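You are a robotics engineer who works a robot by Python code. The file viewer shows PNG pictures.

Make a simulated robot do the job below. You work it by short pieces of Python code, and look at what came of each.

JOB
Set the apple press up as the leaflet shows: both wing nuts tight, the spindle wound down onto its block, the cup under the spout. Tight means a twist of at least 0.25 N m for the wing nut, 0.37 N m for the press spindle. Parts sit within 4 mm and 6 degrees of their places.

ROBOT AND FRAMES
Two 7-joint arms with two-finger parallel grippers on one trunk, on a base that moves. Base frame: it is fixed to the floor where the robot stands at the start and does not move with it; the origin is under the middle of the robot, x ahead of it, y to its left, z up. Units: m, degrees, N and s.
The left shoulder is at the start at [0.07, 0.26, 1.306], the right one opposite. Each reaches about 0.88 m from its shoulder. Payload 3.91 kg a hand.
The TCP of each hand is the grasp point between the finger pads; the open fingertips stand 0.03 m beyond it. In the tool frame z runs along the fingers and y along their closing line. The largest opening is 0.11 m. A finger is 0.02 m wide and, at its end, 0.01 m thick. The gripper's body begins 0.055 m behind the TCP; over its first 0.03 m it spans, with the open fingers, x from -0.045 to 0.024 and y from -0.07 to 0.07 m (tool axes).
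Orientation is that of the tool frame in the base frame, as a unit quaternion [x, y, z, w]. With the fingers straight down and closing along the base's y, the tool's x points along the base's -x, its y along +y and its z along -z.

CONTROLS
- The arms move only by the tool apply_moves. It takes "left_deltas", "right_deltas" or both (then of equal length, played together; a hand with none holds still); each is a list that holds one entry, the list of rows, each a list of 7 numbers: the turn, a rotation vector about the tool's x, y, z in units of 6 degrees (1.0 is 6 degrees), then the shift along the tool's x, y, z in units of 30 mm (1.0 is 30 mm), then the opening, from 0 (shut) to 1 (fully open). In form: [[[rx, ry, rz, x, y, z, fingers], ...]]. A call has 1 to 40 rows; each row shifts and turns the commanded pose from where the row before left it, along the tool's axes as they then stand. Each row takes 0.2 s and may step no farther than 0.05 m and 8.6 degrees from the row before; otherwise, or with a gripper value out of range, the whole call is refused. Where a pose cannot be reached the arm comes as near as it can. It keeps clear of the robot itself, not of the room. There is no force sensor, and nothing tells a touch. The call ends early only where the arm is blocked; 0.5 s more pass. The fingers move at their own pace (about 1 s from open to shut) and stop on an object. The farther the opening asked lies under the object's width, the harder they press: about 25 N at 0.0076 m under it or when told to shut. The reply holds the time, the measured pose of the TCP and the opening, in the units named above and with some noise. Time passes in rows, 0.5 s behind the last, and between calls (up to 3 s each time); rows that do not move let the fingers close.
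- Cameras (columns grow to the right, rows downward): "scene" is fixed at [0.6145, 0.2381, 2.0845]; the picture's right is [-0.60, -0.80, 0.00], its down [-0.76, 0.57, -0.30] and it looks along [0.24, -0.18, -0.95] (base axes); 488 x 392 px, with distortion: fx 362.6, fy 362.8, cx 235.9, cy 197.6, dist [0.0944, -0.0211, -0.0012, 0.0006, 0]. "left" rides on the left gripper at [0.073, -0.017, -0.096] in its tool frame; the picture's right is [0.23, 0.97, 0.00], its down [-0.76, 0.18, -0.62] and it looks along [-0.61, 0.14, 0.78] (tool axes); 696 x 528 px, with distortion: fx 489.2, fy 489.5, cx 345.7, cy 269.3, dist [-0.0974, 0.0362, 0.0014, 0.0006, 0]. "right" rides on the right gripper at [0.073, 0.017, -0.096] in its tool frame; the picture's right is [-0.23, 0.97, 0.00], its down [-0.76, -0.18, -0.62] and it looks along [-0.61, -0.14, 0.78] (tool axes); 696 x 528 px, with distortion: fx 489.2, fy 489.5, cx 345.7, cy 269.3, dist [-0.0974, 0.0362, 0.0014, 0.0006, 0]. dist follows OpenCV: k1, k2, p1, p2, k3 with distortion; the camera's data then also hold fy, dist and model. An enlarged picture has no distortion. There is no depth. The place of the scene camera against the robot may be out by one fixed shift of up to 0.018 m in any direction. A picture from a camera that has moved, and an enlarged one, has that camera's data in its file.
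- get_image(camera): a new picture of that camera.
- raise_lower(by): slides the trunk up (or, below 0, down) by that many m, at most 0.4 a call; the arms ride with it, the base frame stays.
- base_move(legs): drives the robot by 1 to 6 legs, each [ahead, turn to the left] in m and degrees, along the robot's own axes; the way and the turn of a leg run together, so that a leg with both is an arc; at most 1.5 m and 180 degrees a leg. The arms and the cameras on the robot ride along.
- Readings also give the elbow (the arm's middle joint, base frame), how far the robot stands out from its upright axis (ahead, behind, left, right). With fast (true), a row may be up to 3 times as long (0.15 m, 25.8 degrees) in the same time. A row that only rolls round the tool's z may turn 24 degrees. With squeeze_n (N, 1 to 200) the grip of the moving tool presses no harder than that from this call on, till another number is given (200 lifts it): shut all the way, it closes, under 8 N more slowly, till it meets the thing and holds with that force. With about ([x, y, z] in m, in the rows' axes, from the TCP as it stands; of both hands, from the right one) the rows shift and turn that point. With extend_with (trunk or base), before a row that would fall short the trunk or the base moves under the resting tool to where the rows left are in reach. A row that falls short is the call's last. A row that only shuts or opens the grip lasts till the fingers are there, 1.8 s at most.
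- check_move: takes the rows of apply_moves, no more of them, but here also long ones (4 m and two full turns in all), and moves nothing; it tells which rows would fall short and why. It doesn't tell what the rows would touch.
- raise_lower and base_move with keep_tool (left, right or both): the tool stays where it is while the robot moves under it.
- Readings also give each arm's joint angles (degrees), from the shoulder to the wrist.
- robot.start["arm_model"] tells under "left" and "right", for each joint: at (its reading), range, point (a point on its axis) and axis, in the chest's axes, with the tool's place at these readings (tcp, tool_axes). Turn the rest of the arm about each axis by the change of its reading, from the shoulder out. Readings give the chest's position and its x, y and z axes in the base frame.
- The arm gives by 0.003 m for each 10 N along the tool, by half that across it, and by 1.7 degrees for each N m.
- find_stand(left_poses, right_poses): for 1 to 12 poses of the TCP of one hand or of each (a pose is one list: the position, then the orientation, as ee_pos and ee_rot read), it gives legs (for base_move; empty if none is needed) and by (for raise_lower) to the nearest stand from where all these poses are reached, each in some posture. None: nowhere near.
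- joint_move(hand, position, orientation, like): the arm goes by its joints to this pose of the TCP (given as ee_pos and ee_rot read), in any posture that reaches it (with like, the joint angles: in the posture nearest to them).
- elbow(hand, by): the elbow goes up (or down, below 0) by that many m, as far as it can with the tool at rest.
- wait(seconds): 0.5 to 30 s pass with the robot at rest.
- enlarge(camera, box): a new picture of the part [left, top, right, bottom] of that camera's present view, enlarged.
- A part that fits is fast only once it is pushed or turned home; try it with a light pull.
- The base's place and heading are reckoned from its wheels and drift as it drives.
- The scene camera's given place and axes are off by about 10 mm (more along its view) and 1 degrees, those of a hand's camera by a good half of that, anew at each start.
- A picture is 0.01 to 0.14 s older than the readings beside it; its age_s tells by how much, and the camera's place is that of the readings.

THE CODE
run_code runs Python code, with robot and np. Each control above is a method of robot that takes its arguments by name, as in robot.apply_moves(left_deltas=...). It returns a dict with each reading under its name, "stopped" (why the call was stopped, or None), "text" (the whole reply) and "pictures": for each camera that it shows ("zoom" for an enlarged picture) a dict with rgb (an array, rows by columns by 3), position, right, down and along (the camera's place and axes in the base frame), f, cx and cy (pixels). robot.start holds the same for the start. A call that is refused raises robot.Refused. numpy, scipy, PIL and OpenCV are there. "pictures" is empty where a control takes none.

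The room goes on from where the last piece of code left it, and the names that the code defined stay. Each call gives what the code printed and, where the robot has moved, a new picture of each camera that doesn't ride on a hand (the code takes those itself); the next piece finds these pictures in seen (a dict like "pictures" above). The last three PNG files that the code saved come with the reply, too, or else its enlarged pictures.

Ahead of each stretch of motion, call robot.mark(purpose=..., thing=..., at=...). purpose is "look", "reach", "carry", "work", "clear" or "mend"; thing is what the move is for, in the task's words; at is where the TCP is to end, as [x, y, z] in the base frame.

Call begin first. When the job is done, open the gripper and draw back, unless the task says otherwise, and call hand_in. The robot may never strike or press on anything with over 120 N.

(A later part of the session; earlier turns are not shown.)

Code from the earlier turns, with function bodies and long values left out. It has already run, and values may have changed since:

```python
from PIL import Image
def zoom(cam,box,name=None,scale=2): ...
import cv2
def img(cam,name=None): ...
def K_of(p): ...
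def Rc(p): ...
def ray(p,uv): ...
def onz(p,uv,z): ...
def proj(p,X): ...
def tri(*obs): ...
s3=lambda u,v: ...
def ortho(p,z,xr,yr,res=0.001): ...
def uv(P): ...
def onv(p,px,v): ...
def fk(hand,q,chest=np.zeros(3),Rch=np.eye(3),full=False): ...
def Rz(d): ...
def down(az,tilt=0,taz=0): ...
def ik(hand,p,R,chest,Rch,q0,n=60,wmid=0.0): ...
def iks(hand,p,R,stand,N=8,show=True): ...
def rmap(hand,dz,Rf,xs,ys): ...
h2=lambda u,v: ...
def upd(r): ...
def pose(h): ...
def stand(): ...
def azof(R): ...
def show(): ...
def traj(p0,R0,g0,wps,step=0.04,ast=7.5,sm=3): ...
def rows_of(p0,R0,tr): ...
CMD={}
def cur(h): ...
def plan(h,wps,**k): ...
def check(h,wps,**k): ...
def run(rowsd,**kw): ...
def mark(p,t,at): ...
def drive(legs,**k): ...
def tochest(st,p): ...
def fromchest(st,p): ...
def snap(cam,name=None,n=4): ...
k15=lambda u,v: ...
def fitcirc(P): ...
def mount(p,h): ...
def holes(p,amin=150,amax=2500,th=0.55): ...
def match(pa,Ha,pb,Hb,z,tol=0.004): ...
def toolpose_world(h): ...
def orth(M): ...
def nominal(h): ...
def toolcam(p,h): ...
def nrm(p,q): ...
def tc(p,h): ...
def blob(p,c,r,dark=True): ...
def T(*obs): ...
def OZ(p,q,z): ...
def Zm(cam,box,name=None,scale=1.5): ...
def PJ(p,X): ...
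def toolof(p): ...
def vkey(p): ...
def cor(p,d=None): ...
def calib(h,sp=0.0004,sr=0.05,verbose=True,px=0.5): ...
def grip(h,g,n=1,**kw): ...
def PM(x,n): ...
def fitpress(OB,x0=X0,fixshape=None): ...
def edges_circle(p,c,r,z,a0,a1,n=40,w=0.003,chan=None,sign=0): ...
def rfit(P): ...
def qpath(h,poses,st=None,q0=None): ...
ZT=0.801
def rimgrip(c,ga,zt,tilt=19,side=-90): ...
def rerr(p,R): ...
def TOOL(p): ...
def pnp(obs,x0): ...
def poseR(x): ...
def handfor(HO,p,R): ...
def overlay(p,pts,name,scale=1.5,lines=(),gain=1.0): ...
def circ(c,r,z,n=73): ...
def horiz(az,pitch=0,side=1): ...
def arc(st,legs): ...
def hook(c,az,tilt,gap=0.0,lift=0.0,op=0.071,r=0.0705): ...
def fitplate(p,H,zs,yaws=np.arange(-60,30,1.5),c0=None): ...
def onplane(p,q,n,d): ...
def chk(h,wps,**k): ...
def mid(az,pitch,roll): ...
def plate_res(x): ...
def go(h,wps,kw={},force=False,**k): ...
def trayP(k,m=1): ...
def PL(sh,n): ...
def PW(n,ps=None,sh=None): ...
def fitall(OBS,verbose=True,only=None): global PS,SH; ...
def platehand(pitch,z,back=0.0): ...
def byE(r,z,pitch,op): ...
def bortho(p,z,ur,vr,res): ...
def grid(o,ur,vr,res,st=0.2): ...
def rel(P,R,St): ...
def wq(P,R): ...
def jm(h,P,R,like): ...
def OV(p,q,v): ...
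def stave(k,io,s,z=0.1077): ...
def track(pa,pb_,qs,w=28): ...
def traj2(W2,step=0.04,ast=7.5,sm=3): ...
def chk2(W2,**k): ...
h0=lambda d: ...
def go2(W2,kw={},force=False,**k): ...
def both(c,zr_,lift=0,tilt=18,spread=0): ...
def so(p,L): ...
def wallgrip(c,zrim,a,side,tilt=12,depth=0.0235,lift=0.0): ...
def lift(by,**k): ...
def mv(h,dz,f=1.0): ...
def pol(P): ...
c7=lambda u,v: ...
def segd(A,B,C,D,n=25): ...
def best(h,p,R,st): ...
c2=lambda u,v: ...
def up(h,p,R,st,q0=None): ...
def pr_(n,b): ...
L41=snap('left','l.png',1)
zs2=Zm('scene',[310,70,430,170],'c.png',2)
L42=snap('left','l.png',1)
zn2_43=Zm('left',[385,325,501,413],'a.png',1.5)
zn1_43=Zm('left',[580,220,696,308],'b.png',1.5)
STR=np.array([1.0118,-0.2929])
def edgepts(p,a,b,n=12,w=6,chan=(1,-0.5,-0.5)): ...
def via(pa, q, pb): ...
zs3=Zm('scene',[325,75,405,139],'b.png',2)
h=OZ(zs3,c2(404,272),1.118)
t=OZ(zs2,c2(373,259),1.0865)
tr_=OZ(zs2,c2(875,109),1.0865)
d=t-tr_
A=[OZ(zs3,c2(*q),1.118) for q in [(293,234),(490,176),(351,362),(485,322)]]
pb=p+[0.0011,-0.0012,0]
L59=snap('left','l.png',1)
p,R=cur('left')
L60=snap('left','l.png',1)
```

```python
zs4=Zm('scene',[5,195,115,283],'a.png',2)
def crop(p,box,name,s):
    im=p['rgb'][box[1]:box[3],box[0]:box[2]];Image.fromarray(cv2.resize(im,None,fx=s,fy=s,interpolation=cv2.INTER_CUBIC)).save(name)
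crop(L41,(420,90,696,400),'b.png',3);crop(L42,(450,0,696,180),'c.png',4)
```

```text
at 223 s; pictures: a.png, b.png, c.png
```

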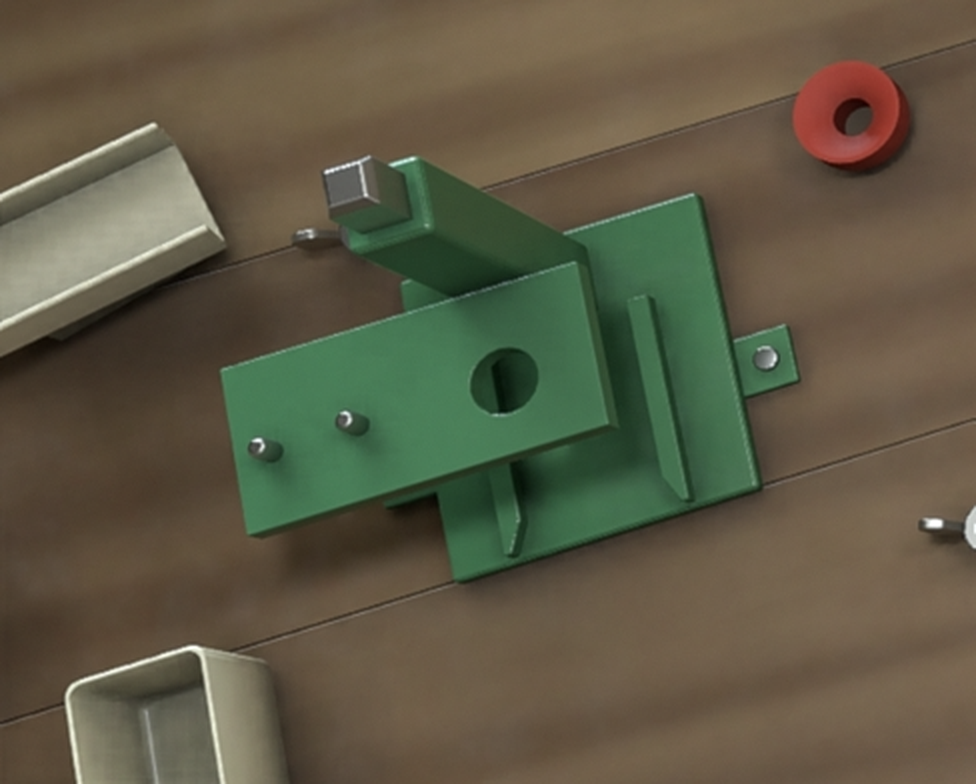

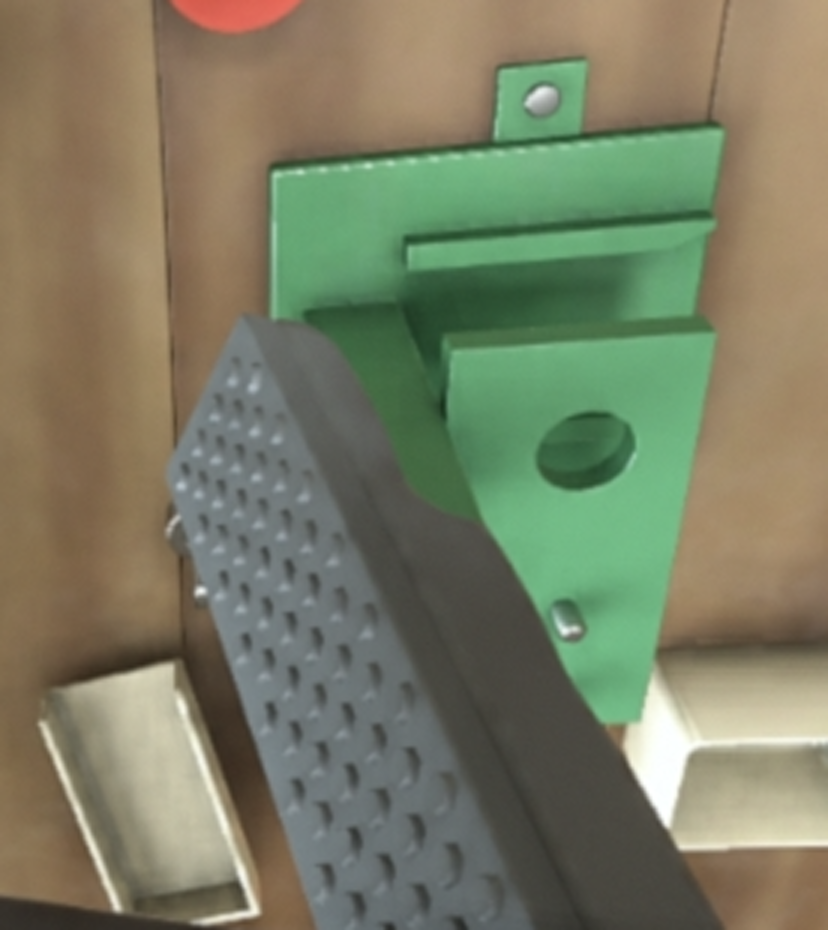

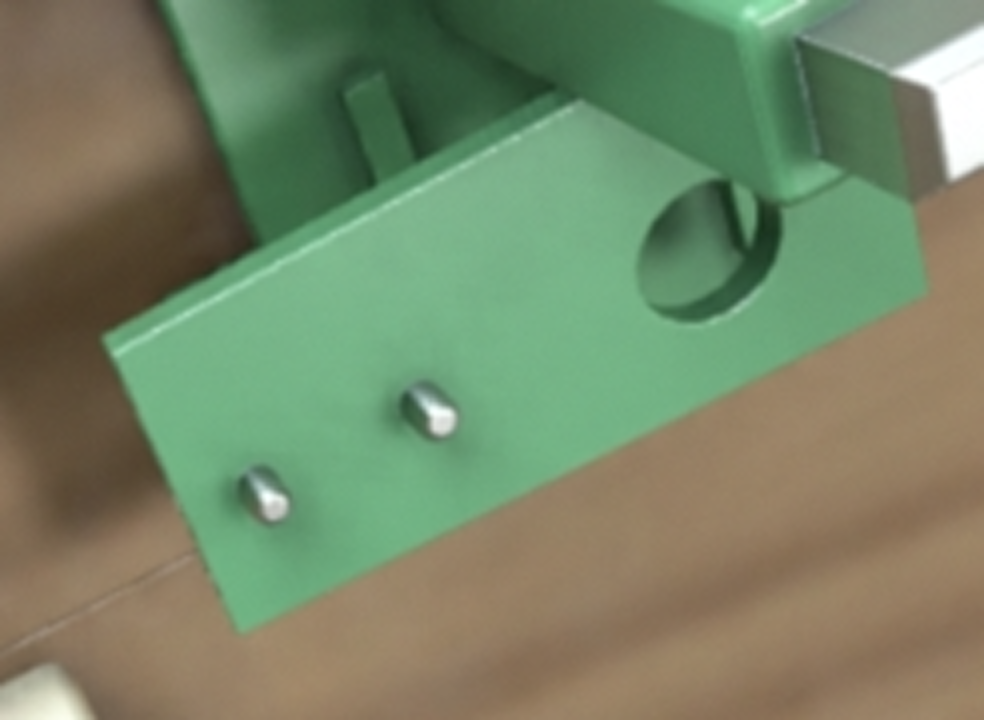

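```python
b3=lambda u,v:(420+(u+.5)/3-.5,90+(v+.5)/3-.5);c4=lambda u,v:(450+(u+.5)/4-.5,(v+.5)/4-.5)
pin=T((L41,b3(572,630)),(L42,c4(441,424)));print('pin',pin);pc=T((L41,b3(639,722)),(L42,c4(243,632)));print('platform front-left',pc);print('platform fr',T((L41,b3(713,335)),(L42,c4(927,290))))
zp=pc[0][2];print('platform back-left',OZ(L42,c4(114,356),zp),'back-right',OZ(L41,b3(450,349),zp))
print('base',[OZ(L41,b3(*q),0.809).round(3) for q in [(272,172),(722,128)]],'post foot',[OZ(L41,b3(*q),0.809).round(3) for q in [(305,311),(400,305)]])
for z in (0.93,0.94,0.95,0.96): print(z,'green top',[OZ(L42,c4(*q),z).round(3) for q in [(748,15),(783,197)]],'steel',[OZ(L42,c4(*q),z+0.02).round(3) for q in [(893,80),(915,200)]])
# scene, shifted so that the platform corner agrees
sh=pc[0]-OZ(zs4,c2(247,533),zp);print('shift',sh,'screw',OZ(zs4,c2(766,357),0.81)+sh)
for z in (0.93,0.94,0.95,0.96): print(z,[(OZ(zs4,c2(*q),z)+sh).round(3) for q in [(418,157),(432,226),(353,249)]],[(OZ(zs4,c2(*q),z+0.02)+sh).round(3) for q in [(323,170),(371,157),(379,202),(330,215)]])
print('chute',[OZ(L41,b3(*q),0.82).round(3) for q in [(45,700),(180,660)]],'wing tip',OZ(zs4,c2(293,238),0.82)+sh)
# nuts
n2=OZ(zn2_43,k15(509,361),0.814);print('nut2',n2,'wings',OZ(zn2_43,k15(572,314),0.824),OZ(zn2_43,k15(483,481),0.824))
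hub=[(679,420),(690,385),(730,348),(785,333),(830,342),(853,373),(840,412),(795,447),(740,459),(695,447)]
for z in (0.812,0.814,0.816): print(z,fitcirc([OZ(zn1_43,k15(*q),z) for q in hub]),fitcirc([OZ(zn1_43,k15(*q),z) for q in [(719,410),(740,372),(790,360),(816,381),(798,418),(748,434)]]))
print('hub foot',fitcirc([OZ(zn1_43,k15(*q),ZT) for q in [(635,365),(648,328),(690,294),(745,278),(785,287),(645,392)]]))
```

```text
pin (array([0.8876, 0.9591, 0.8824]), [0.0017, 0.0017])
platform front-left (array([0.8597, 1.004 , 0.8726]), [0.0012, 0.0012])
platform fr (array([0.8633, 0.871 , 0.8728]), [0.0011, 0.0011])
platform back-left [0.9224 1.0062 0.8726] back-right [0.9288 0.8707 0.8726]
base [array([0.967, 0.845, 0.809]), array([0.846, 0.841, 0.809])] post foot [array([0.957, 0.89 , 0.809]), array([0.929, 0.89 , 0.809])]
0.93 green top [array([0.948, 0.913, 0.93 ]), array([0.92 , 0.914, 0.93 ])] steel [array([0.938, 0.906, 0.95 ]), array([0.92 , 0.905, 0.95 ])]
0.94 green top [array([0.952, 0.917, 0.94 ]), array([0.925, 0.918, 0.94 ])] steel [array([0.943, 0.91 , 0.96 ]), array([0.926, 0.91 , 0.96 ])]
0.95 green top [array([0.956, 0.921, 0.95 ]), array([0.93 , 0.922, 0.95 ])] steel [array([0.947, 0.915, 0.97 ]), array([0.931, 0.914, 0.97 ])]
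0.96 green top [array([0.96 , 0.925, 0.96 ]), array([0.935, 0.926, 0.96 ])] steel [array([0.952, 0.919, 0.98 ]), array([0.936, 0.919, 0.98 ])]
shift [ 0.0169 -0.012  -0.    ] screw [0.8875 0.8272 0.81  ]
0.93 [array([0.962, 0.896, 0.93 ]), array([0.935, 0.895, 0.93 ]), array([0.935, 0.924, 0.93 ])] [array([0.959, 0.921, 0.95 ]), array([0.959, 0.904, 0.95 ]), array([0.942, 0.904, 0.95 ]), array([0.942, 0.921, 0.95 ])]
0.94 [array([0.958, 0.892, 0.94 ]), array([0.931, 0.891, 0.94 ]), array([0.931, 0.92 , 0.94 ])] [array([0.955, 0.917, 0.96 ]), array([0.955, 0.9  , 0.96 ]), array([0.938, 0.9  , 0.96 ]), array([0.938, 0.917, 0.96 ])]
0.95 [array([0.954, 0.888, 0.95 ]), array([0.927, 0.887, 0.95 ]), array([0.927, 0.915, 0.95 ])] [array([0.951, 0.912, 0.97 ]), array([0.951, 0.895, 0.97 ]), array([0.934, 0.895, 0.97 ]), array([0.934, 0.912, 0.97 ])]
0.96 [array([0.95 , 0.884, 0.96 ]), array([0.923, 0.883, 0.96 ]), array([0.923, 0.911, 0.96 ])] [array([0.947, 0.908, 0.98 ]), array([0.947, 0.891, 0.98 ]), array([0.93 , 0.891, 0.98 ]), array([0.93 , 0.908, 0.98 ])]
chute [array([1.044, 1.037, 0.82 ]), array([0.996, 1.019, 0.82 ])] wing tip [0.9877 0.9957 0.82  ]
nut2 [0.9867 0.9743 0.814 ] wings [0.9872 0.9521 0.824 ] [0.9867 0.9895 0.824 ]
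0.812 (array([0.7999, 0.7608]), np.float64(0.010555770060238693), np.float64(0.000371991095250803)) (array([0.7997, 0.7608]), np.float64(0.006128906772186084), np.float64(0.0002982008807017039))
0.814 (array([0.8019, 0.7597]), np.float64(0.010505104870837364), np.float64(0.0003702056263407465)) (array([0.8017, 0.7597]), np.float64(0.006099489475358245), np.float64(0.0002967695872962068))
0.816 (array([0.8039, 0.7586]), np.float64(0.010454439681494836), np.float64(0.00036842015743073755)) (array([0.8037, 0.7586]), np.float64(0.006070072178425314), np.float64(0.00029533829389054213))
hub foot (array([0.8008, 0.7603]), np.float64(0.010323636122933643), np.float64(9.613829851828836e-05))
at 223 s; pictures: none, as the robot has not moved
```

```python
zs5=Zm('scene',[388,15,488,95],None)
p,R=pose('right');off=OZ(zs2,c2(875,109),1.0865)-np.r_[STR,1.0865];print(off)
def boxl(x0,x1,y0,y1,z0,z1,p,R):
    L=[[(x0,y0,z),(x1,y0,z),(x1,y1,z),(x0,y1,z),(x0,y0,z)] for z in(z0,z1)]+[[(x,y,z0),(x,y,z1)] for x in(x0,x1) for y in(y0,y1)]
    return [np.array(l)@R.T+p for l in L]
overlay(zs5,[p+off],'a.png',2,[],gain=1.5)
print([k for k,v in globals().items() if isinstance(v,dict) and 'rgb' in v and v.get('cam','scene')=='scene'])
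```

```text
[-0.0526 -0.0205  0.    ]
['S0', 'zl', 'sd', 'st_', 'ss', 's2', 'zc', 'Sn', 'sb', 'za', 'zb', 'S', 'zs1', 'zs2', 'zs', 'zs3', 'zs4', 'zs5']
at 223 s; pictures: a.png
```

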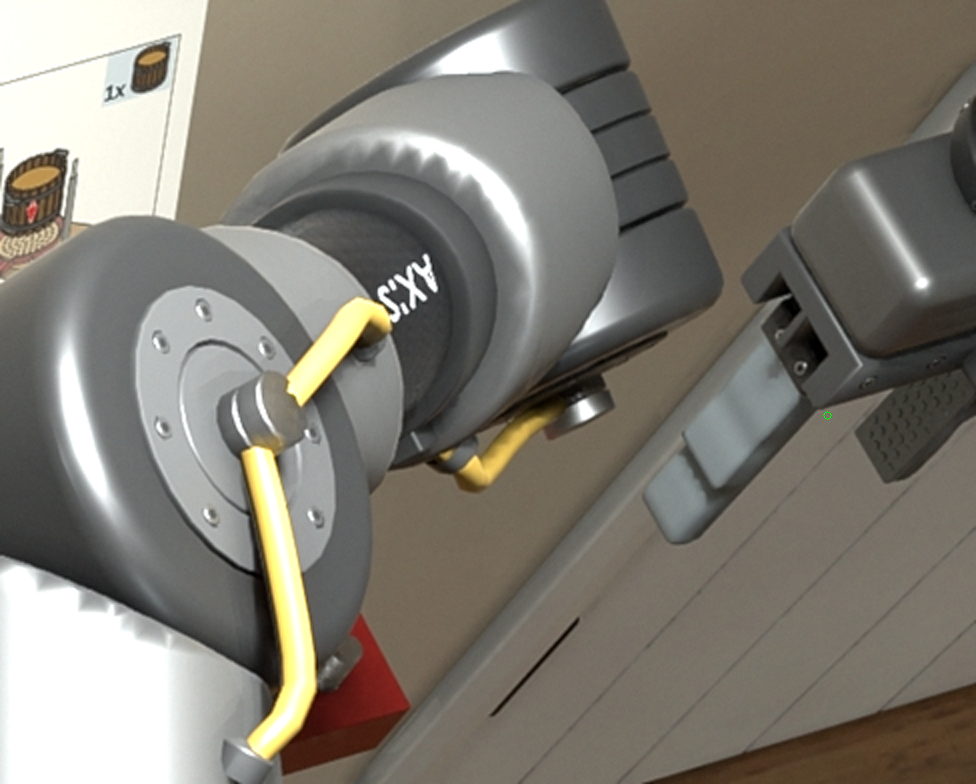

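```python
s=stand();legs=[(0,97),(0.93,0),(0,-90)];St=arc(s,legs);print(np.round(St,3))
pr_('nut2',up('left',(0.99,0.97,0.833),down(-87),St));pr_('nut1',up('right',(0.80,0.76,0.833),down(70),St))
P_,R_=rel((0.985,0.945,1.14),down(-87),St);print(P_,azof(R_))
p,R=cur('left');mark('clear','crossbar',P_)
run({'left':[[0,0,0,0,0,-0.002/0.03,0.0],[0,0,0,0,0,0,0.52]]});CMD['left']=(p+[0,0,0.002],R)
W=[((p[0],p[1],1.115),R,0.52),((p[0],p[1]+0.06,1.14),down(10),0.48),(P_,R_,0.42)]
rows,tr=plan('left',W,ast=17);print(len(rows),robot.check_move(left_deltas=[rows])['text'])
```

```text
[0.42  0.819 0.65  1.413]
   nut2 ('m 24', [64.0, 1.0, -116.0, 37.0, -54.0, 3.0, -135.0], 'elb', [0.82, 1.06, 1.24], 'j5', [0.99, 0.97, 1.1], 'edge 0.280')
   nut1 ('m 21', [57.0, 7.0, -108.0, 83.0, -63.0, -30.0, -86.0], 'elb', [0.8, 0.54, 1.2], 'j5', [0.84, 0.75, 1.09], 'edge 0.239')
[ 1.0067 -0.0547  1.14  ] -93.99999999999982
14 every row is in reach
at 224 s; pictures: scene
```

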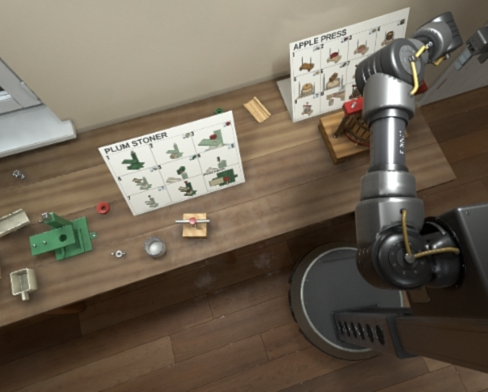

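```python
legs=[(0,96),(0.98,0),(0,-98)];St=arc(s,legs);print(np.round(St,3))
P_,R_=rel((0.985,0.945,1.14),down(-87),St);print(P_,azof(R_))
W=[((p[0],p[1],1.115),R,0.52),((p[0],p[1]+0.06,1.14),down(10),0.48),(P_,R_,0.42)]
go('left',W,kw={'fast':True},ast=17);show()
zs6=Zm('scene',[310,60,440,164],'a.png',2);L61=snap('left','l.png',1);z28=Zm('right',[0,60,200,212],'b.png',1.5)
```

```text
[ 0.437  0.869 -8.35   1.413]
[ 0.976  -0.0159  1.14  ] -84.99999999999986
err mm [-2.2  1.6  0.3] deg [-0.19 -0.29 -0.08] open 0.0461
left [ 0.9738 -0.0142  1.1403] az -85.08 z [ 0.005  -0.0033 -1.    ] open 0.0461 [109.0, 15.8, -125.2, 99.4, -57.6, 13.1, -87.2] elbow [0.89 0.18 1.52]
right [ 1.0002 -0.3998  1.1701] az 2.25 z [ 0.002   0.0004 -1.    ] open 0.0606 [106.9, 21.4, -120.2, 82.4, -68.2, 18.6, -37.9] elbow [ 0.81 -0.53  1.51]
stand [ 0.4306 -0.1109 -6.35    1.4149] t 227.4 stopped None
at 227 s; pictures: scene, a.png, l.png, b.png
```

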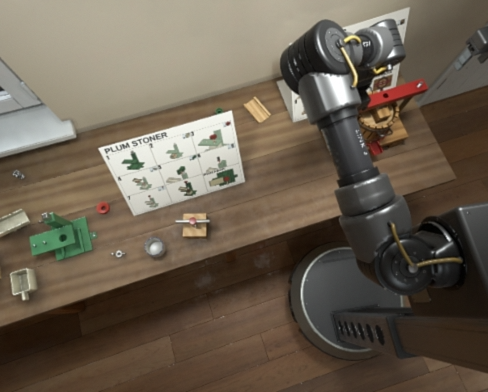

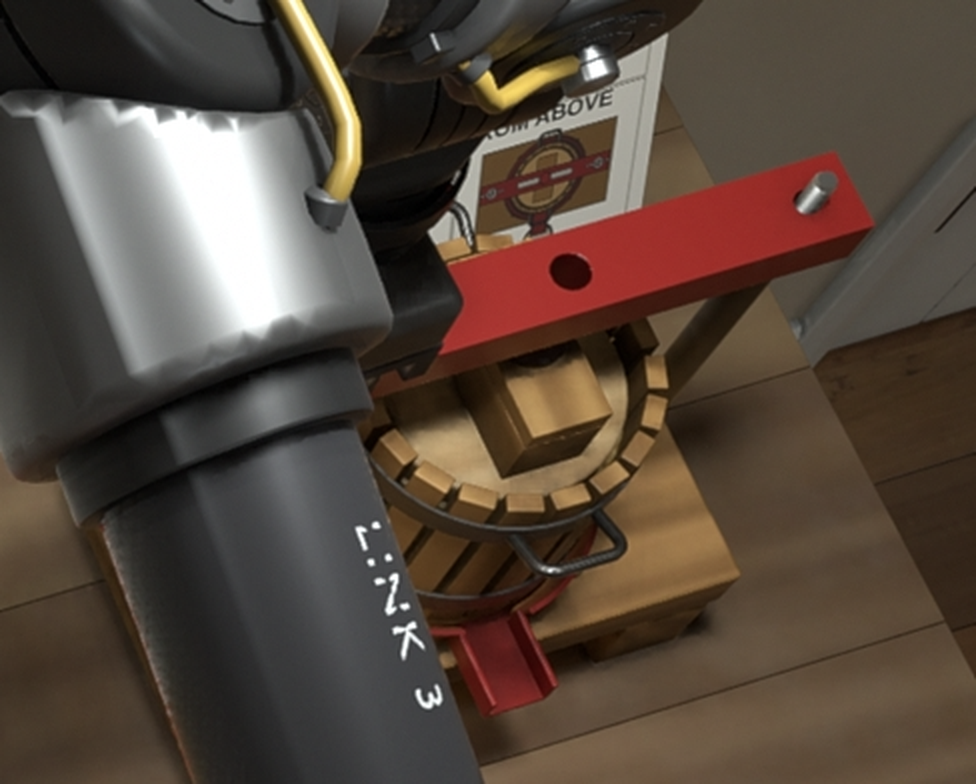

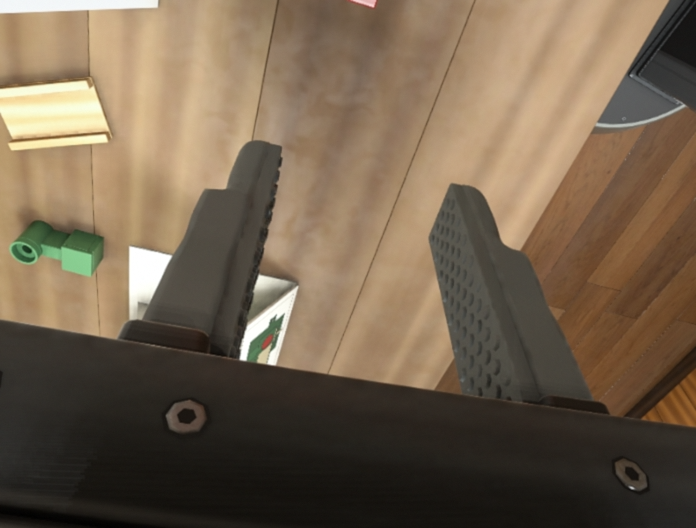

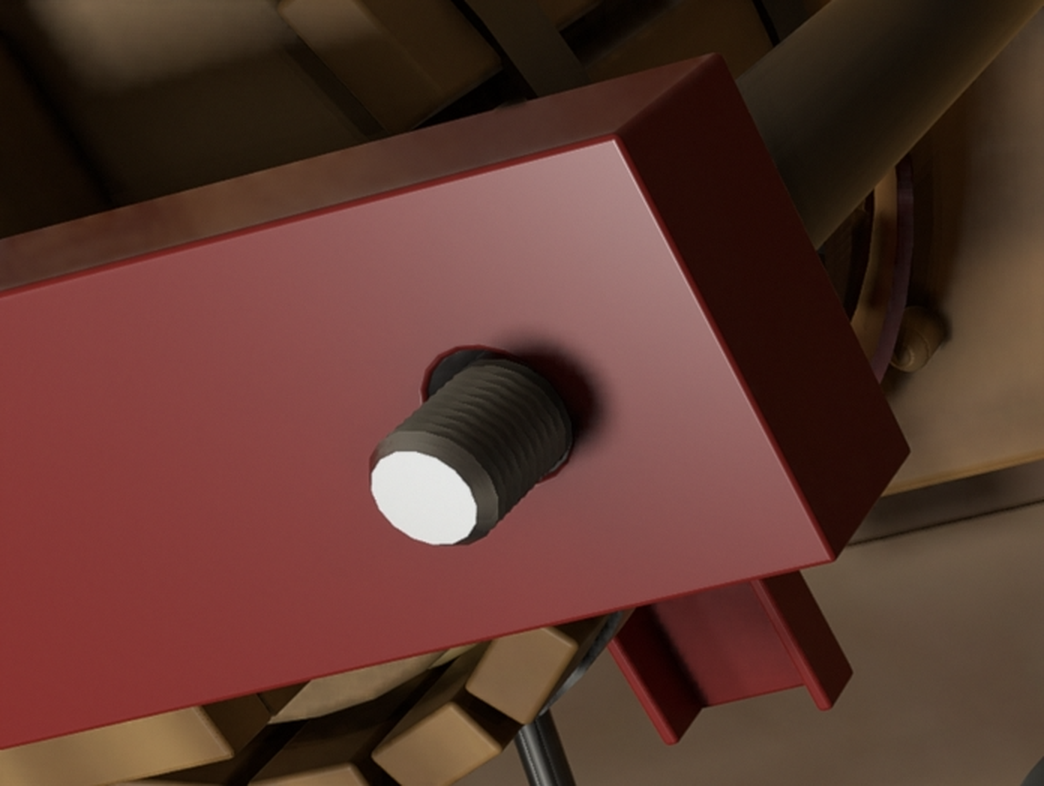

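```python
mark('reach','wing nut',(0.985,0.945,1.14))
drive(legs)
L62=snap('left','l.png',1);R29=snap('right','r.png',1)
```

```text
left [0.9829 0.9389 1.1414] az -86.16 z [ 0.0006 -0.0028 -1.    ] open 0.0461 [108.9, 15.7, -125.1, 99.1, -57.8, 13.4, -87.3] elbow [0.9  1.13 1.52]
right [1.0023 0.5524 1.1699] az 1.10 z [ 0.  0. -1.] open 0.0606 [106.8, 21.3, -120.1, 82.3, -68.3, 18.6, -37.9] elbow [0.81 0.43 1.51]
stand [ 0.4355  0.8495 -6.85    1.4161] t 241.8 stopped None
at 242 s; pictures: scene, l.png, r.png
```

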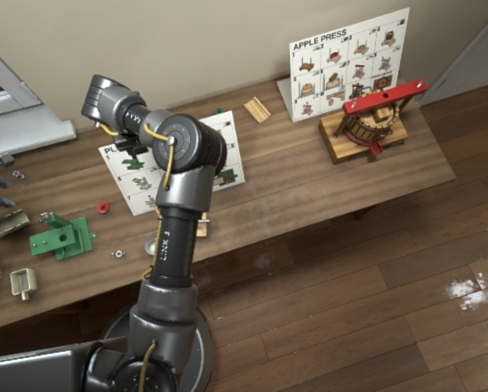

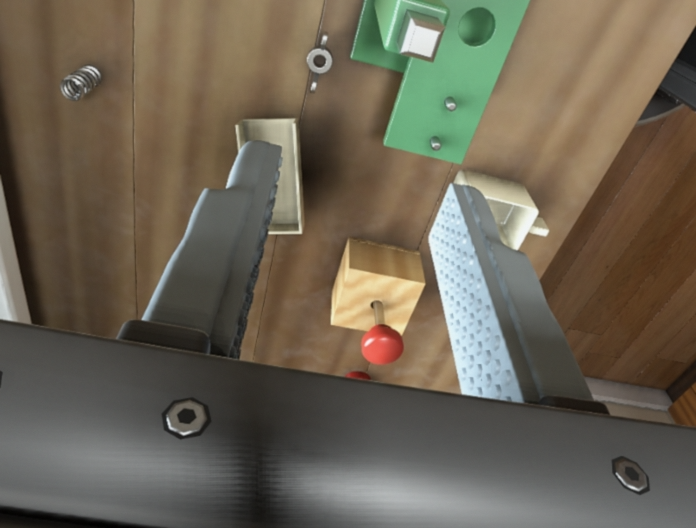

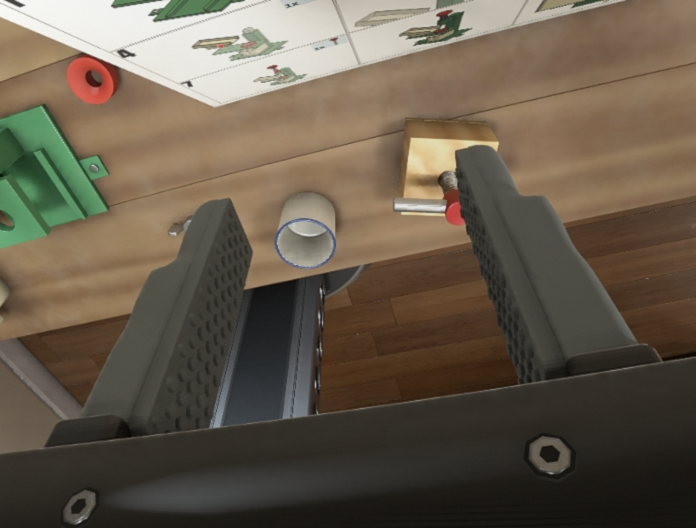

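```python
z62=Zm('left',[280,0,480,152],'a.png',1.5);z29=Zm('right',[260,100,510,290],'b.png',1.5)
sc=OZ(R29,(94,168),0.81);d=sc-np.array([0.8923,0.8326,0.81]);print('screw',sc,d,'nut2',OZ(L62,(319,61),0.813),'nut1 est',np.array([0.801,0.760,0])+d,'wing',OZ(R29,(172,232),0.822))
zs7=Zm('scene',[320,60,440,156],'c.png',2)
```

```text
screw [0.9084 0.8382 0.81  ] [0.0161 0.0056 0.    ] nut2 [1.0007 0.9859 0.813 ] nut1 est [0.8171 0.7656 0.    ] wing [0.8235 0.7842 0.822 ]
at 242 s; pictures: a.png, b.png, c.png
```

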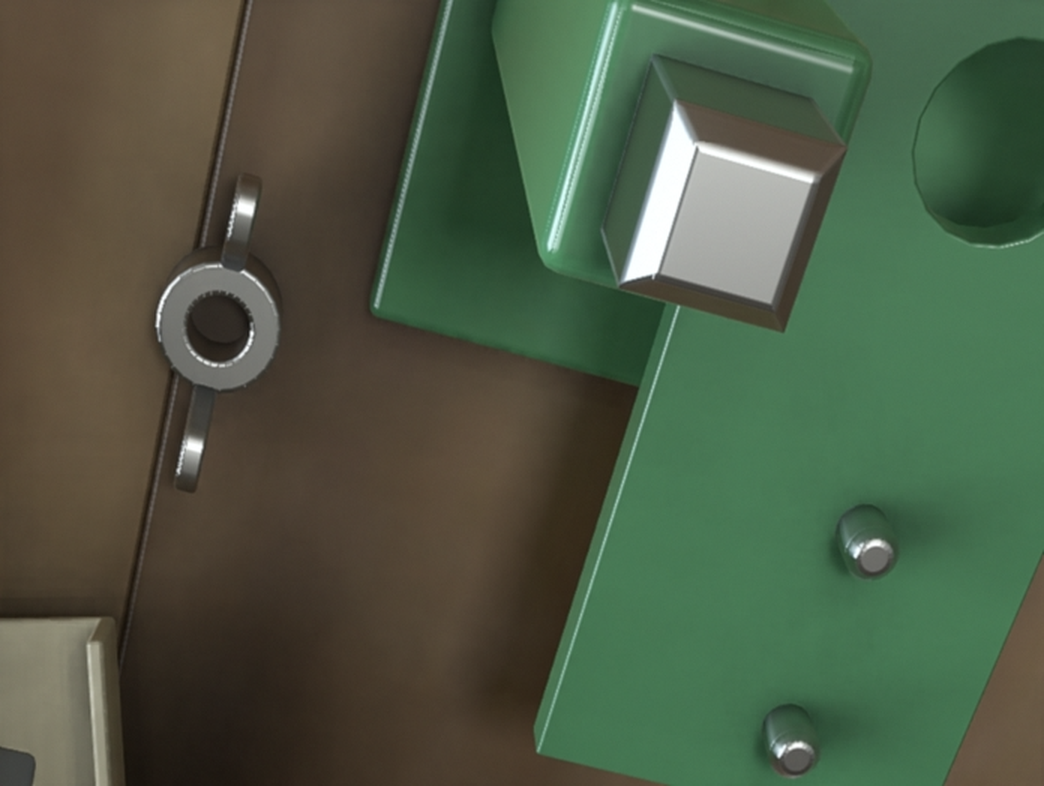

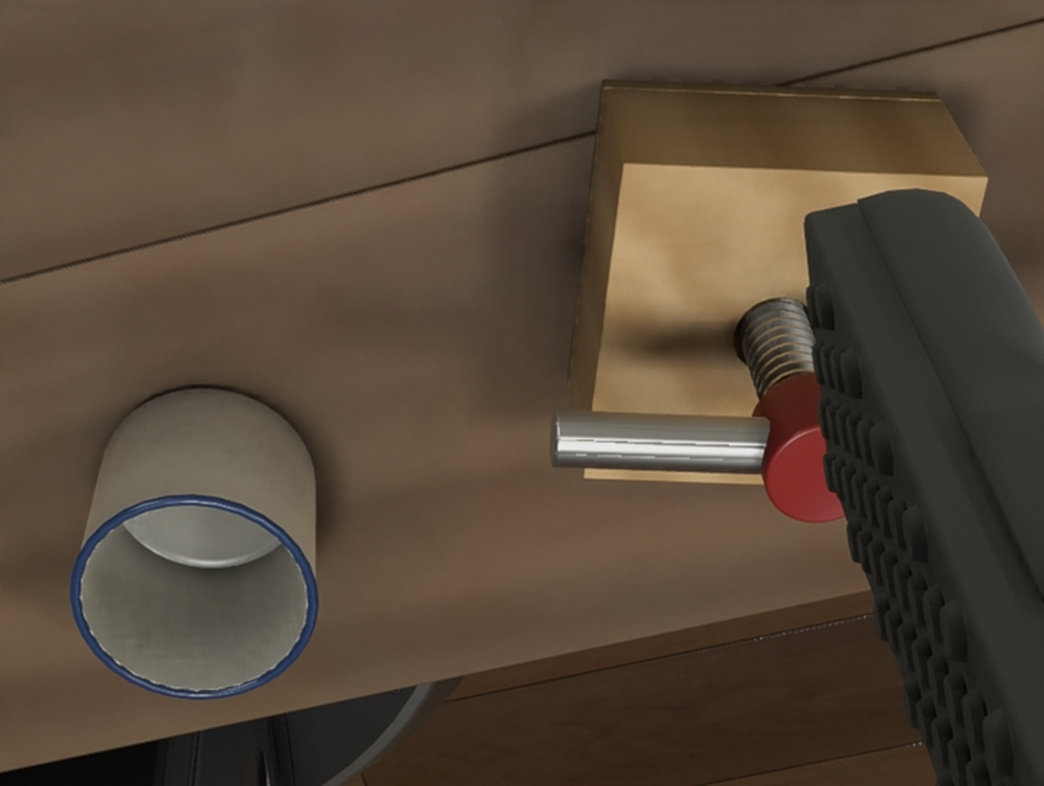

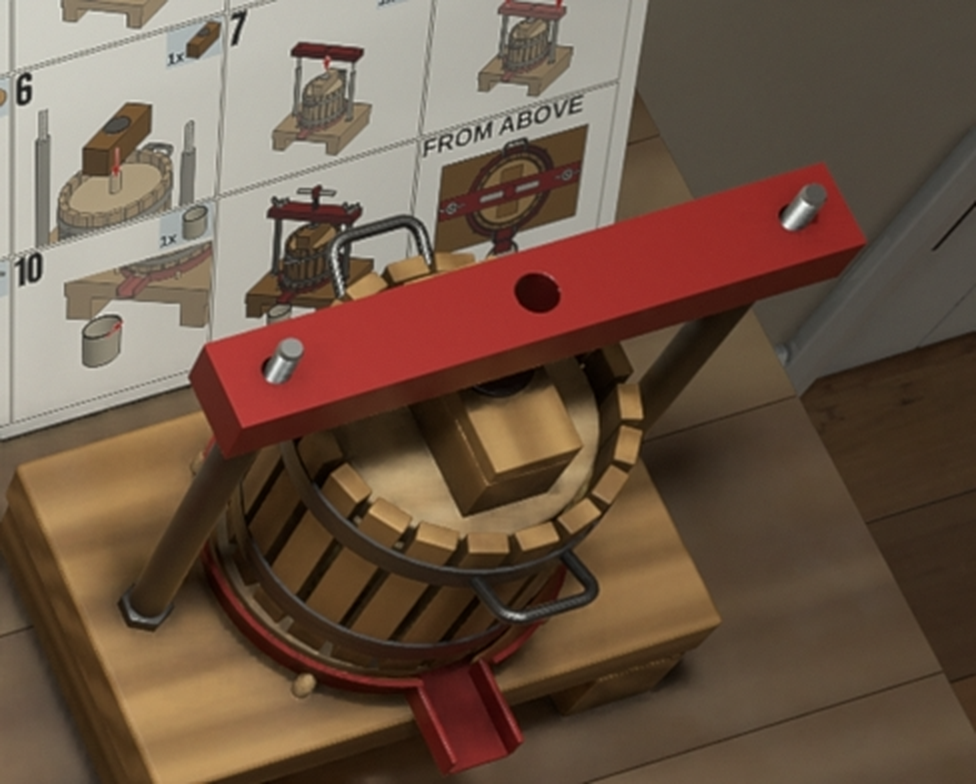

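```python
N2=OZ(z62,k15(218,326),0.813);wa,wb=OZ(z62,k15(250,175),0.82),OZ(z62,k15(185,492),0.82);print(N2,'wings',np.degrees(np.arctan2(*(wb-wa)[1::-1])),np.linalg.norm(wb-wa))
print('post rel',[(OZ(z62,k15(*q),0.947)-N2).round(3) for q in [(541,266),(872,58)]],[(OZ(z62,k15(*q),0.965)-N2).round(3) for q in [(619,288),(676,99),(785,332)]],'platform',(OZ(z62,k15(538,752),0.873)-N2).round(3),'chute',(OZ(z62,k15(115,617),0.815)-N2).round(3))
rimc=[(72,600),(90,545),(140,505),(195,495),(255,510),(302,552),(318,600),(300,650),(255,685),(195,698),(135,685),(88,645)]
for z in (0.85,0.855,0.86): print('cup',z,fitcirc([OZ(z29,k15(*q),z) for q in rimc]))
print('cup foot',fitcirc([OZ(z29,k15(*q),ZT) for q in [(103,458),(125,418),(160,394),(200,387),(250,398),(292,430),(314,475)]]))
print('holder',[OZ(z29,k15(*q),ZT).round(3) for q in [(602,80),(938,93)]],[(z,OZ(z29,k15(624,163),z).round(3)) for z in(0.835,0.845,0.855)])
N1=np.array([0.817,0.7655])
W2={'left':[((1.003,0.975,1.08),down(-86),0.4),((1.003,0.985,1.0),down(-86),0.38),((1.002,0.986,0.90),down(-86),0.36)],
    'right':[((0.90,0.66,1.14),down(30),0.5),((0.825,0.755,1.0),down(62),0.4),((*N1,0.90),down(72),0.36)]}
print(chk2(W2))
qpath('right',[w[:2] for w in W2['right']]+[((*N1,0.833),down(72))]);qpath('left',[w[:2] for w in W2['left']]+[((*N2[:2],0.833),down(-86))])
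```

```text
[1.0003 0.9857 0.813 ] wings 92.92845529268193 0.05137954620957482
post rel [array([-0.031, -0.053,  0.134]), array([-0.058, -0.083,  0.134])] [array([-0.037, -0.057,  0.152]), array([-0.036, -0.075,  0.152]), array([-0.056, -0.058,  0.152])] platform [-0.065  0.031  0.06 ] chute [0.005 0.053 0.002]
cup 0.85 (array([0.7954, 0.6398]), np.float64(0.031045392326126672), np.float64(0.0004608419878827321))
cup 0.855 (array([0.7988, 0.6385]), np.float64(0.030664784618908553), np.float64(0.0004551921957797023))
cup 0.86 (array([0.8022, 0.6373]), np.float64(0.030284176911687808), np.float64(0.0004495424036766518))
cup foot (array([0.8   , 0.6384]), np.float64(0.028625005395916576), np.float64(0.00027152743732442757))
holder [array([0.888, 0.519, 0.801]), array([0.868, 0.442, 0.801])] [(0.835, array([0.881, 0.518, 0.835])), (0.845, array([0.886, 0.519, 0.845])), (0.855, array([0.89 , 0.519, 0.855]))]
(14, 'every row is in reach')
[0.9  0.66 1.14] e 0.0000 [ 104.   17. -115.  108.  -66.    7.  -37.] elb [0.82 0.46 1.5 ] j5 [0.89 0.66 1.41]
[0.825 0.755 1.   ] e 0.0000 [  84.    3. -116.  106.  -66.  -12.  -58.] elb [0.85 0.54 1.36] j5 [0.84 0.76 1.27]
[0.817 0.766 0.9  ] e 0.0000 [  68.    3. -113.   91.  -66.  -22.  -81.] elb [0.82 0.55 1.26] j5 [0.85 0.76 1.16]
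[0.817 0.766 0.833] e 0.0000 [  57.    3. -108.   77.  -63.  -28.  -97.] elb [0.78 0.55 1.2 ] j5 [0.85 0.75 1.09]
[1.003 0.975 1.08 ] e 0.0000 [  96.   21. -117.   91.  -65.    5.  -99.] elb [0.91 1.17 1.44] j5 [1.   0.97 1.35]
[1.003 0.985 1.   ] e 0.0000 [  85.   22. -113.   84.  -64.   -2. -107.] elb [0.91 1.17 1.37] j5 [1.01 0.99 1.27]
[1.002 0.986 0.9  ] e 0.0000 [  71.   19. -110.   68.  -59.   -7. -118.] elb [0.89 1.15 1.29] j5 [1.01 0.99 1.17]
[1.    0.986 0.833] e 0.0000 [  63.   14. -109.   53.  -54.   -7. -128.] elb [0.87 1.12 1.24] j5 [1.01 0.99 1.1 ]
at 242 s; pictures: scene
```

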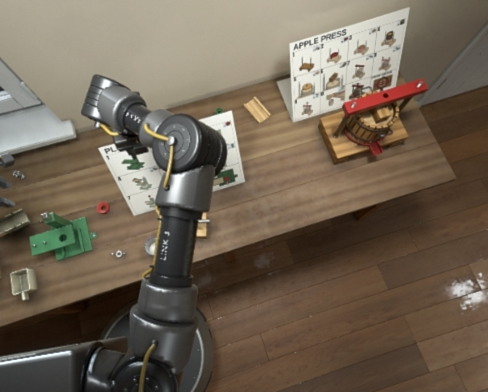

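```python
mark('reach','wing nut',(*N2[:2],0.833));go2(W2);show()
L63=snap('left','l.png',1);R30=snap('right','r.png',1)
```

```text
left err mm [ 0.7 -0.2 -1.3] deg [-0.09 -0.35 -0.06] open 0.0403
right err mm [-0.9  0.3  3.4] deg [ 0.08 -0.24  0.28] open 0.0398
left [1.0027 0.9858 0.8987] az -86.06 z [ 0.0061 -0.0016 -1.    ] open 0.0403 [78.2, 15.6, -127.3, 71.8, -48.0, 0.5, -108.5] elbow [0.9  1.13 1.32]
right [0.8161 0.7658 0.9034] az 72.28 z [ 0.0042  0.0015 -1.    ] open 0.0398 [76.3, -2.2, -127.7, 93.4, -53.5, -15.9, -74.3] elbow [0.84 0.58 1.31]
stand [ 0.4355  0.8495 -6.85    1.4161] t 245.3 stopped None
at 245 s; pictures: scene, l.png, r.png
```

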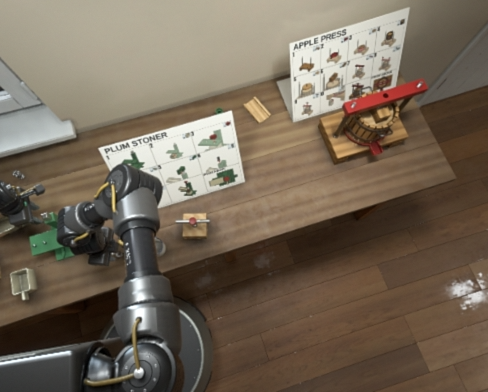

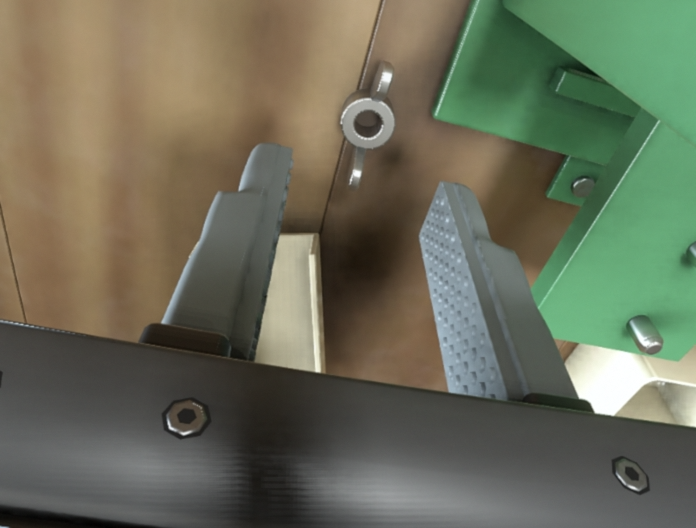

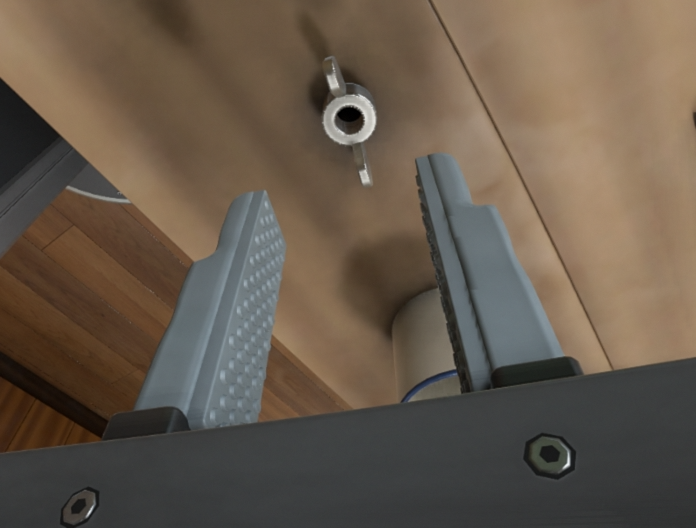

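```python
z63=Zm('left',[270,50,470,202],'a.png',1.5);z30=Zm('right',[250,45,450,197],'b.png',1.5)
```

```text
at 245 s; pictures: a.png, b.png
```

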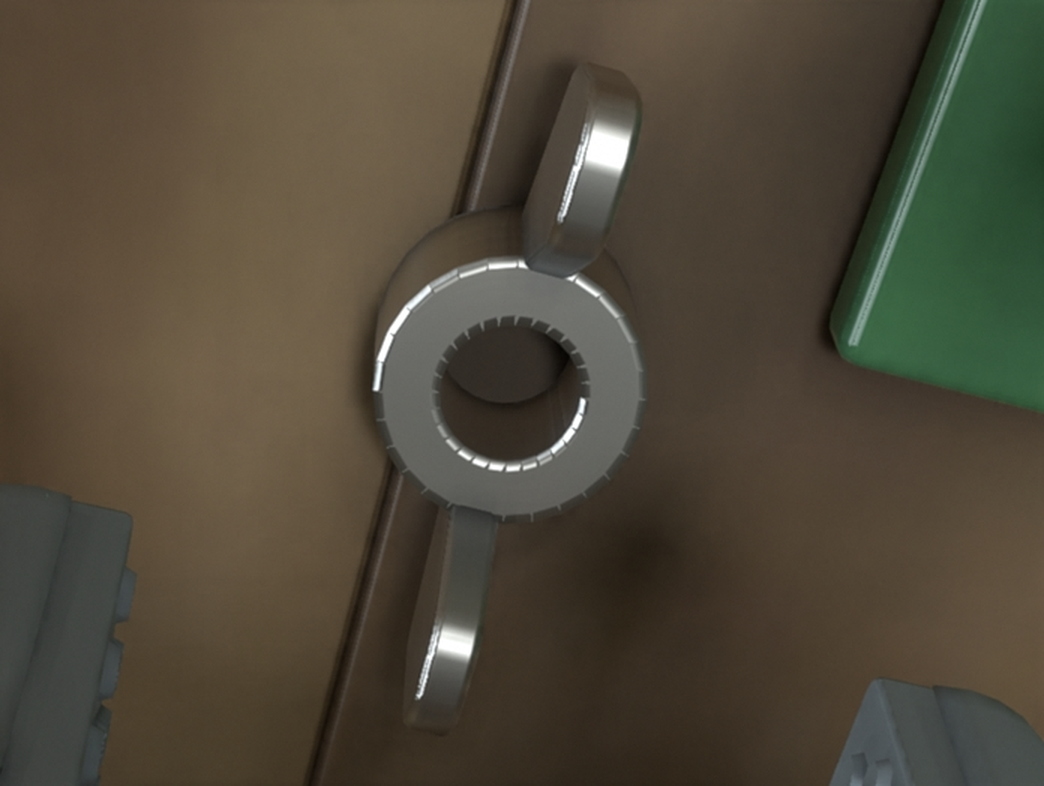

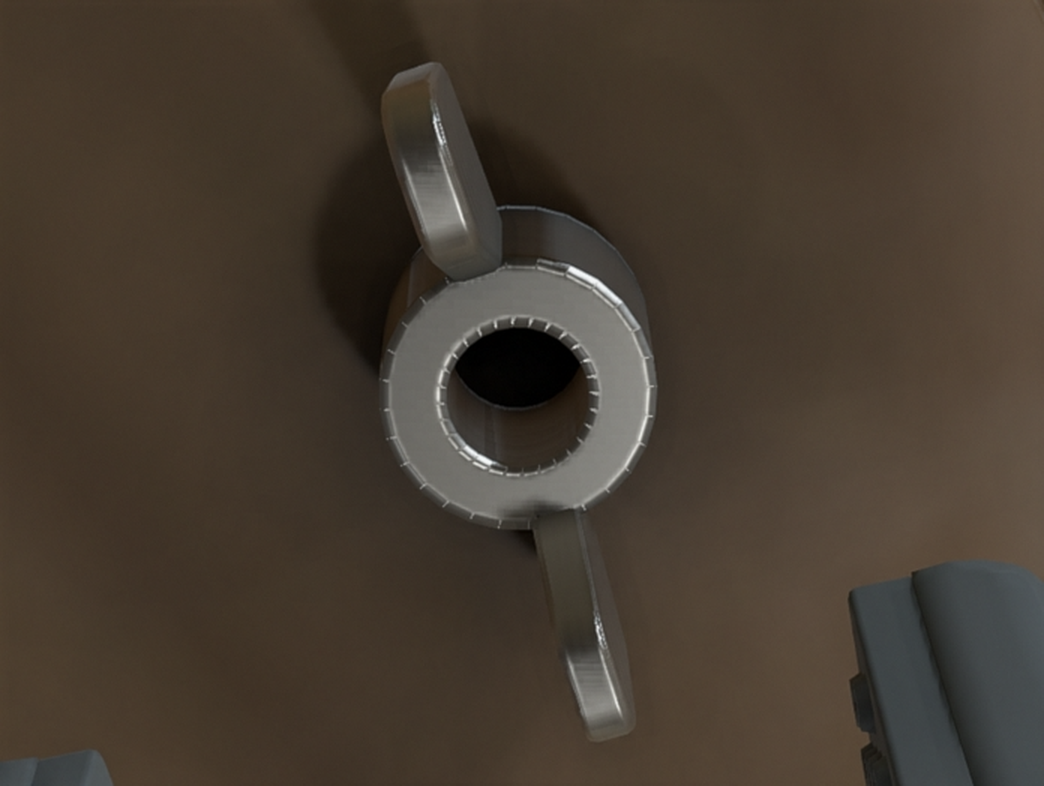

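```python
hL=[(373,389),(385,447),(422,494),(504,521),(560,515),(610,481),(641,428),(643,370),(625,315),(457,268),(406,305),(380,355)];fL=[(388,286),(420,240),(465,214),(510,205),(618,268)]
hR=[(380,380),(386,438),(420,487),(472,522),(528,529),(610,493),(646,442),(657,386),(644,330),(612,288),(565,265),(422,298),(392,340)];fR=[(508,206),(565,215),(615,248),(645,290),(400,275)]
for nm,p,h,f,w in [('L',z63,hL,fL,[(612,68),(427,733)]),('R',z30,hR,fR,[(415,68),(610,738)])]:
    for z in (0.812,0.813,0.814): print(nm,z,fitcirc([OZ(p,k15(*q),z) for q in h]))
    print('foot',fitcirc([OZ(p,k15(*q),ZT+0.0003) for q in f]))
    a,b=[OZ(p,k15(*q),0.82) for q in w];print('wings',np.degrees(np.arctan2(*(a-b)[1::-1])),np.linalg.norm(a-b),'tool',toolof(p)[0],azof(toolof(p)[1]))
print(T((z62,k15(218,326)),(z63,k15(510,393))))
```

```text
L 0.812 (array([0.9983, 0.9873]), np.float64(0.010407642295410989), np.float64(0.00010686469472165759))
L 0.813 (array([0.9984, 0.9869]), np.float64(0.010349917391638312), np.float64(0.00010627198082554105))
L 0.814 (array([0.9986, 0.9866]), np.float64(0.010292192488003263), np.float64(0.00010567926692937662))
foot (array([0.9985, 0.9867]), np.float64(0.01014693478787142), np.float64(3.292706043221492e-05))
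wings -86.40273353729191 0.051790187279771964 tool [1.0023 0.9869 0.8991] -86.02115435002612
R 0.812 (array([0.8174, 0.767 ]), np.float64(0.010366520053070349), np.float64(0.00010247230179778264))
R 0.813 (array([0.8176, 0.7673]), np.float64(0.01030825408529943), np.float64(0.00010189634691588846))
R 0.814 (array([0.8178, 0.7677]), np.float64(0.010249988117540229), np.float64(0.0001013203920339798))
foot (array([0.8174, 0.767 ]), np.float64(0.01063691201021912), np.float64(5.878519285131665e-05))
wings 74.98912174403483 0.05140116423364952 tool [0.8156 0.7662 0.9016] 72.1812570672035
(array([1.0005, 0.9822, 0.826 ]), [0.0001, 0.0001])
at 245 s; pictures: none, as the robot has not moved
```

```python
pl,Rl=cur('left');pr,Rr=cur('right');pl=pl+[-0.0039,0,-0.0665];pr=pr+[0.002,0.0011,-0.069]
Rl=down(-86.4);Rr=down(74.7)
W2={'left':[(pl+[0,0,0.025],Rl,0.34,0.025),(pl,Rl,0.33,0.012)],'right':[(pr+[0,0,0.025],Rr,0.34,0.025),(pr,Rr,0.33,0.012)]}
go2(W2);show()
L64=snap('left','l.png',1);R31=snap('right','r.png',1)
```

```text
left err mm [ 0.4 -1.1  3.3] deg [ 0.13  0.6  -0.08] open 0.0363
right err mm [-0.6  0.4  1.1] deg [-0.15 -0.33 -0.21] open 0.0367
left [0.9985 0.9849 0.8368] az -86.48 z [-0.0105  0.0022 -0.9999] open 0.0363 [69.6, 11.3, -127.7, 57.6, -44.8, 3.2, -115.0] elbow [0.89 1.11 1.27]
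right [0.8184 0.767  0.8321] az 74.49 z [ 0.0057 -0.0027 -1.    ] open 0.0367 [66.0, -2.7, -127.4, 78.8, -50.4, -17.2, -88.2] elbow [0.81 0.59 1.25]
stand [ 0.4355  0.8495 -6.85    1.4184] t 247.9 stopped None
at 248 s; pictures: scene, l.png, r.png
```

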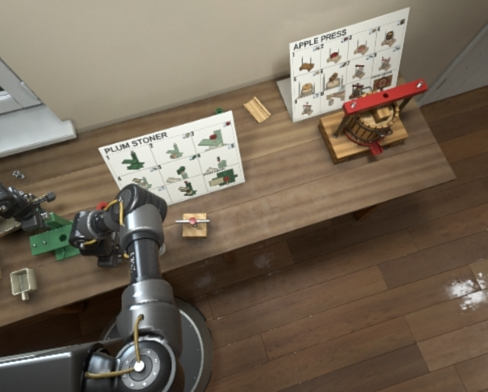

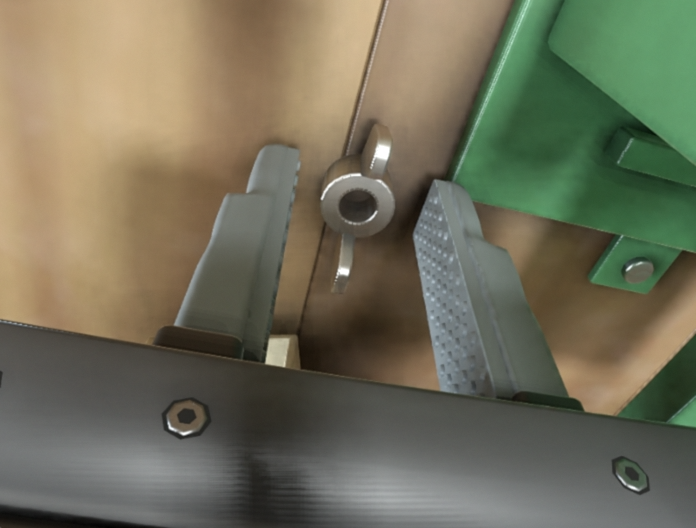

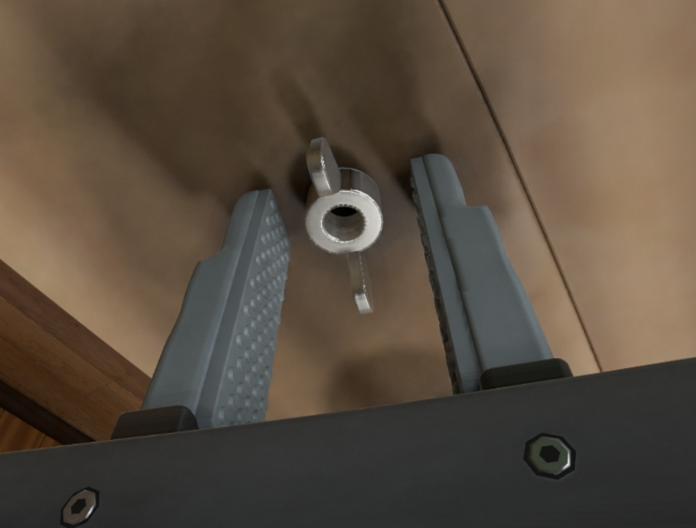

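```python
print(T((z62,k15(372,314)),(z63,k15(838,352))),[OZ(z63,k15(838,356),z).round(4) for z in (0.805,0.807,0.809,0.811)],OZ(z63,k15(828,325),ZT))
z64=Zm('left',[300,100,520,267],'a.png',1.5);z31=Zm('right',[235,120,455,287],'b.png',1.5)
print(toolof(z64)[0],toolof(z31)[0])
```

```text
(array([0.9763, 0.9762, 0.8138]), [0.0001, 0.0001]) [array([0.9738, 0.9793, 0.805 ]), array([0.9743, 0.9786, 0.807 ]), array([0.9749, 0.978 , 0.809 ]), array([0.9754, 0.9774, 0.811 ])] [0.9744 0.9784 0.801 ]
[0.9984 0.9854 0.8363] [0.8181 0.7667 0.8318]
at 248 s; pictures: a.png, b.png
```

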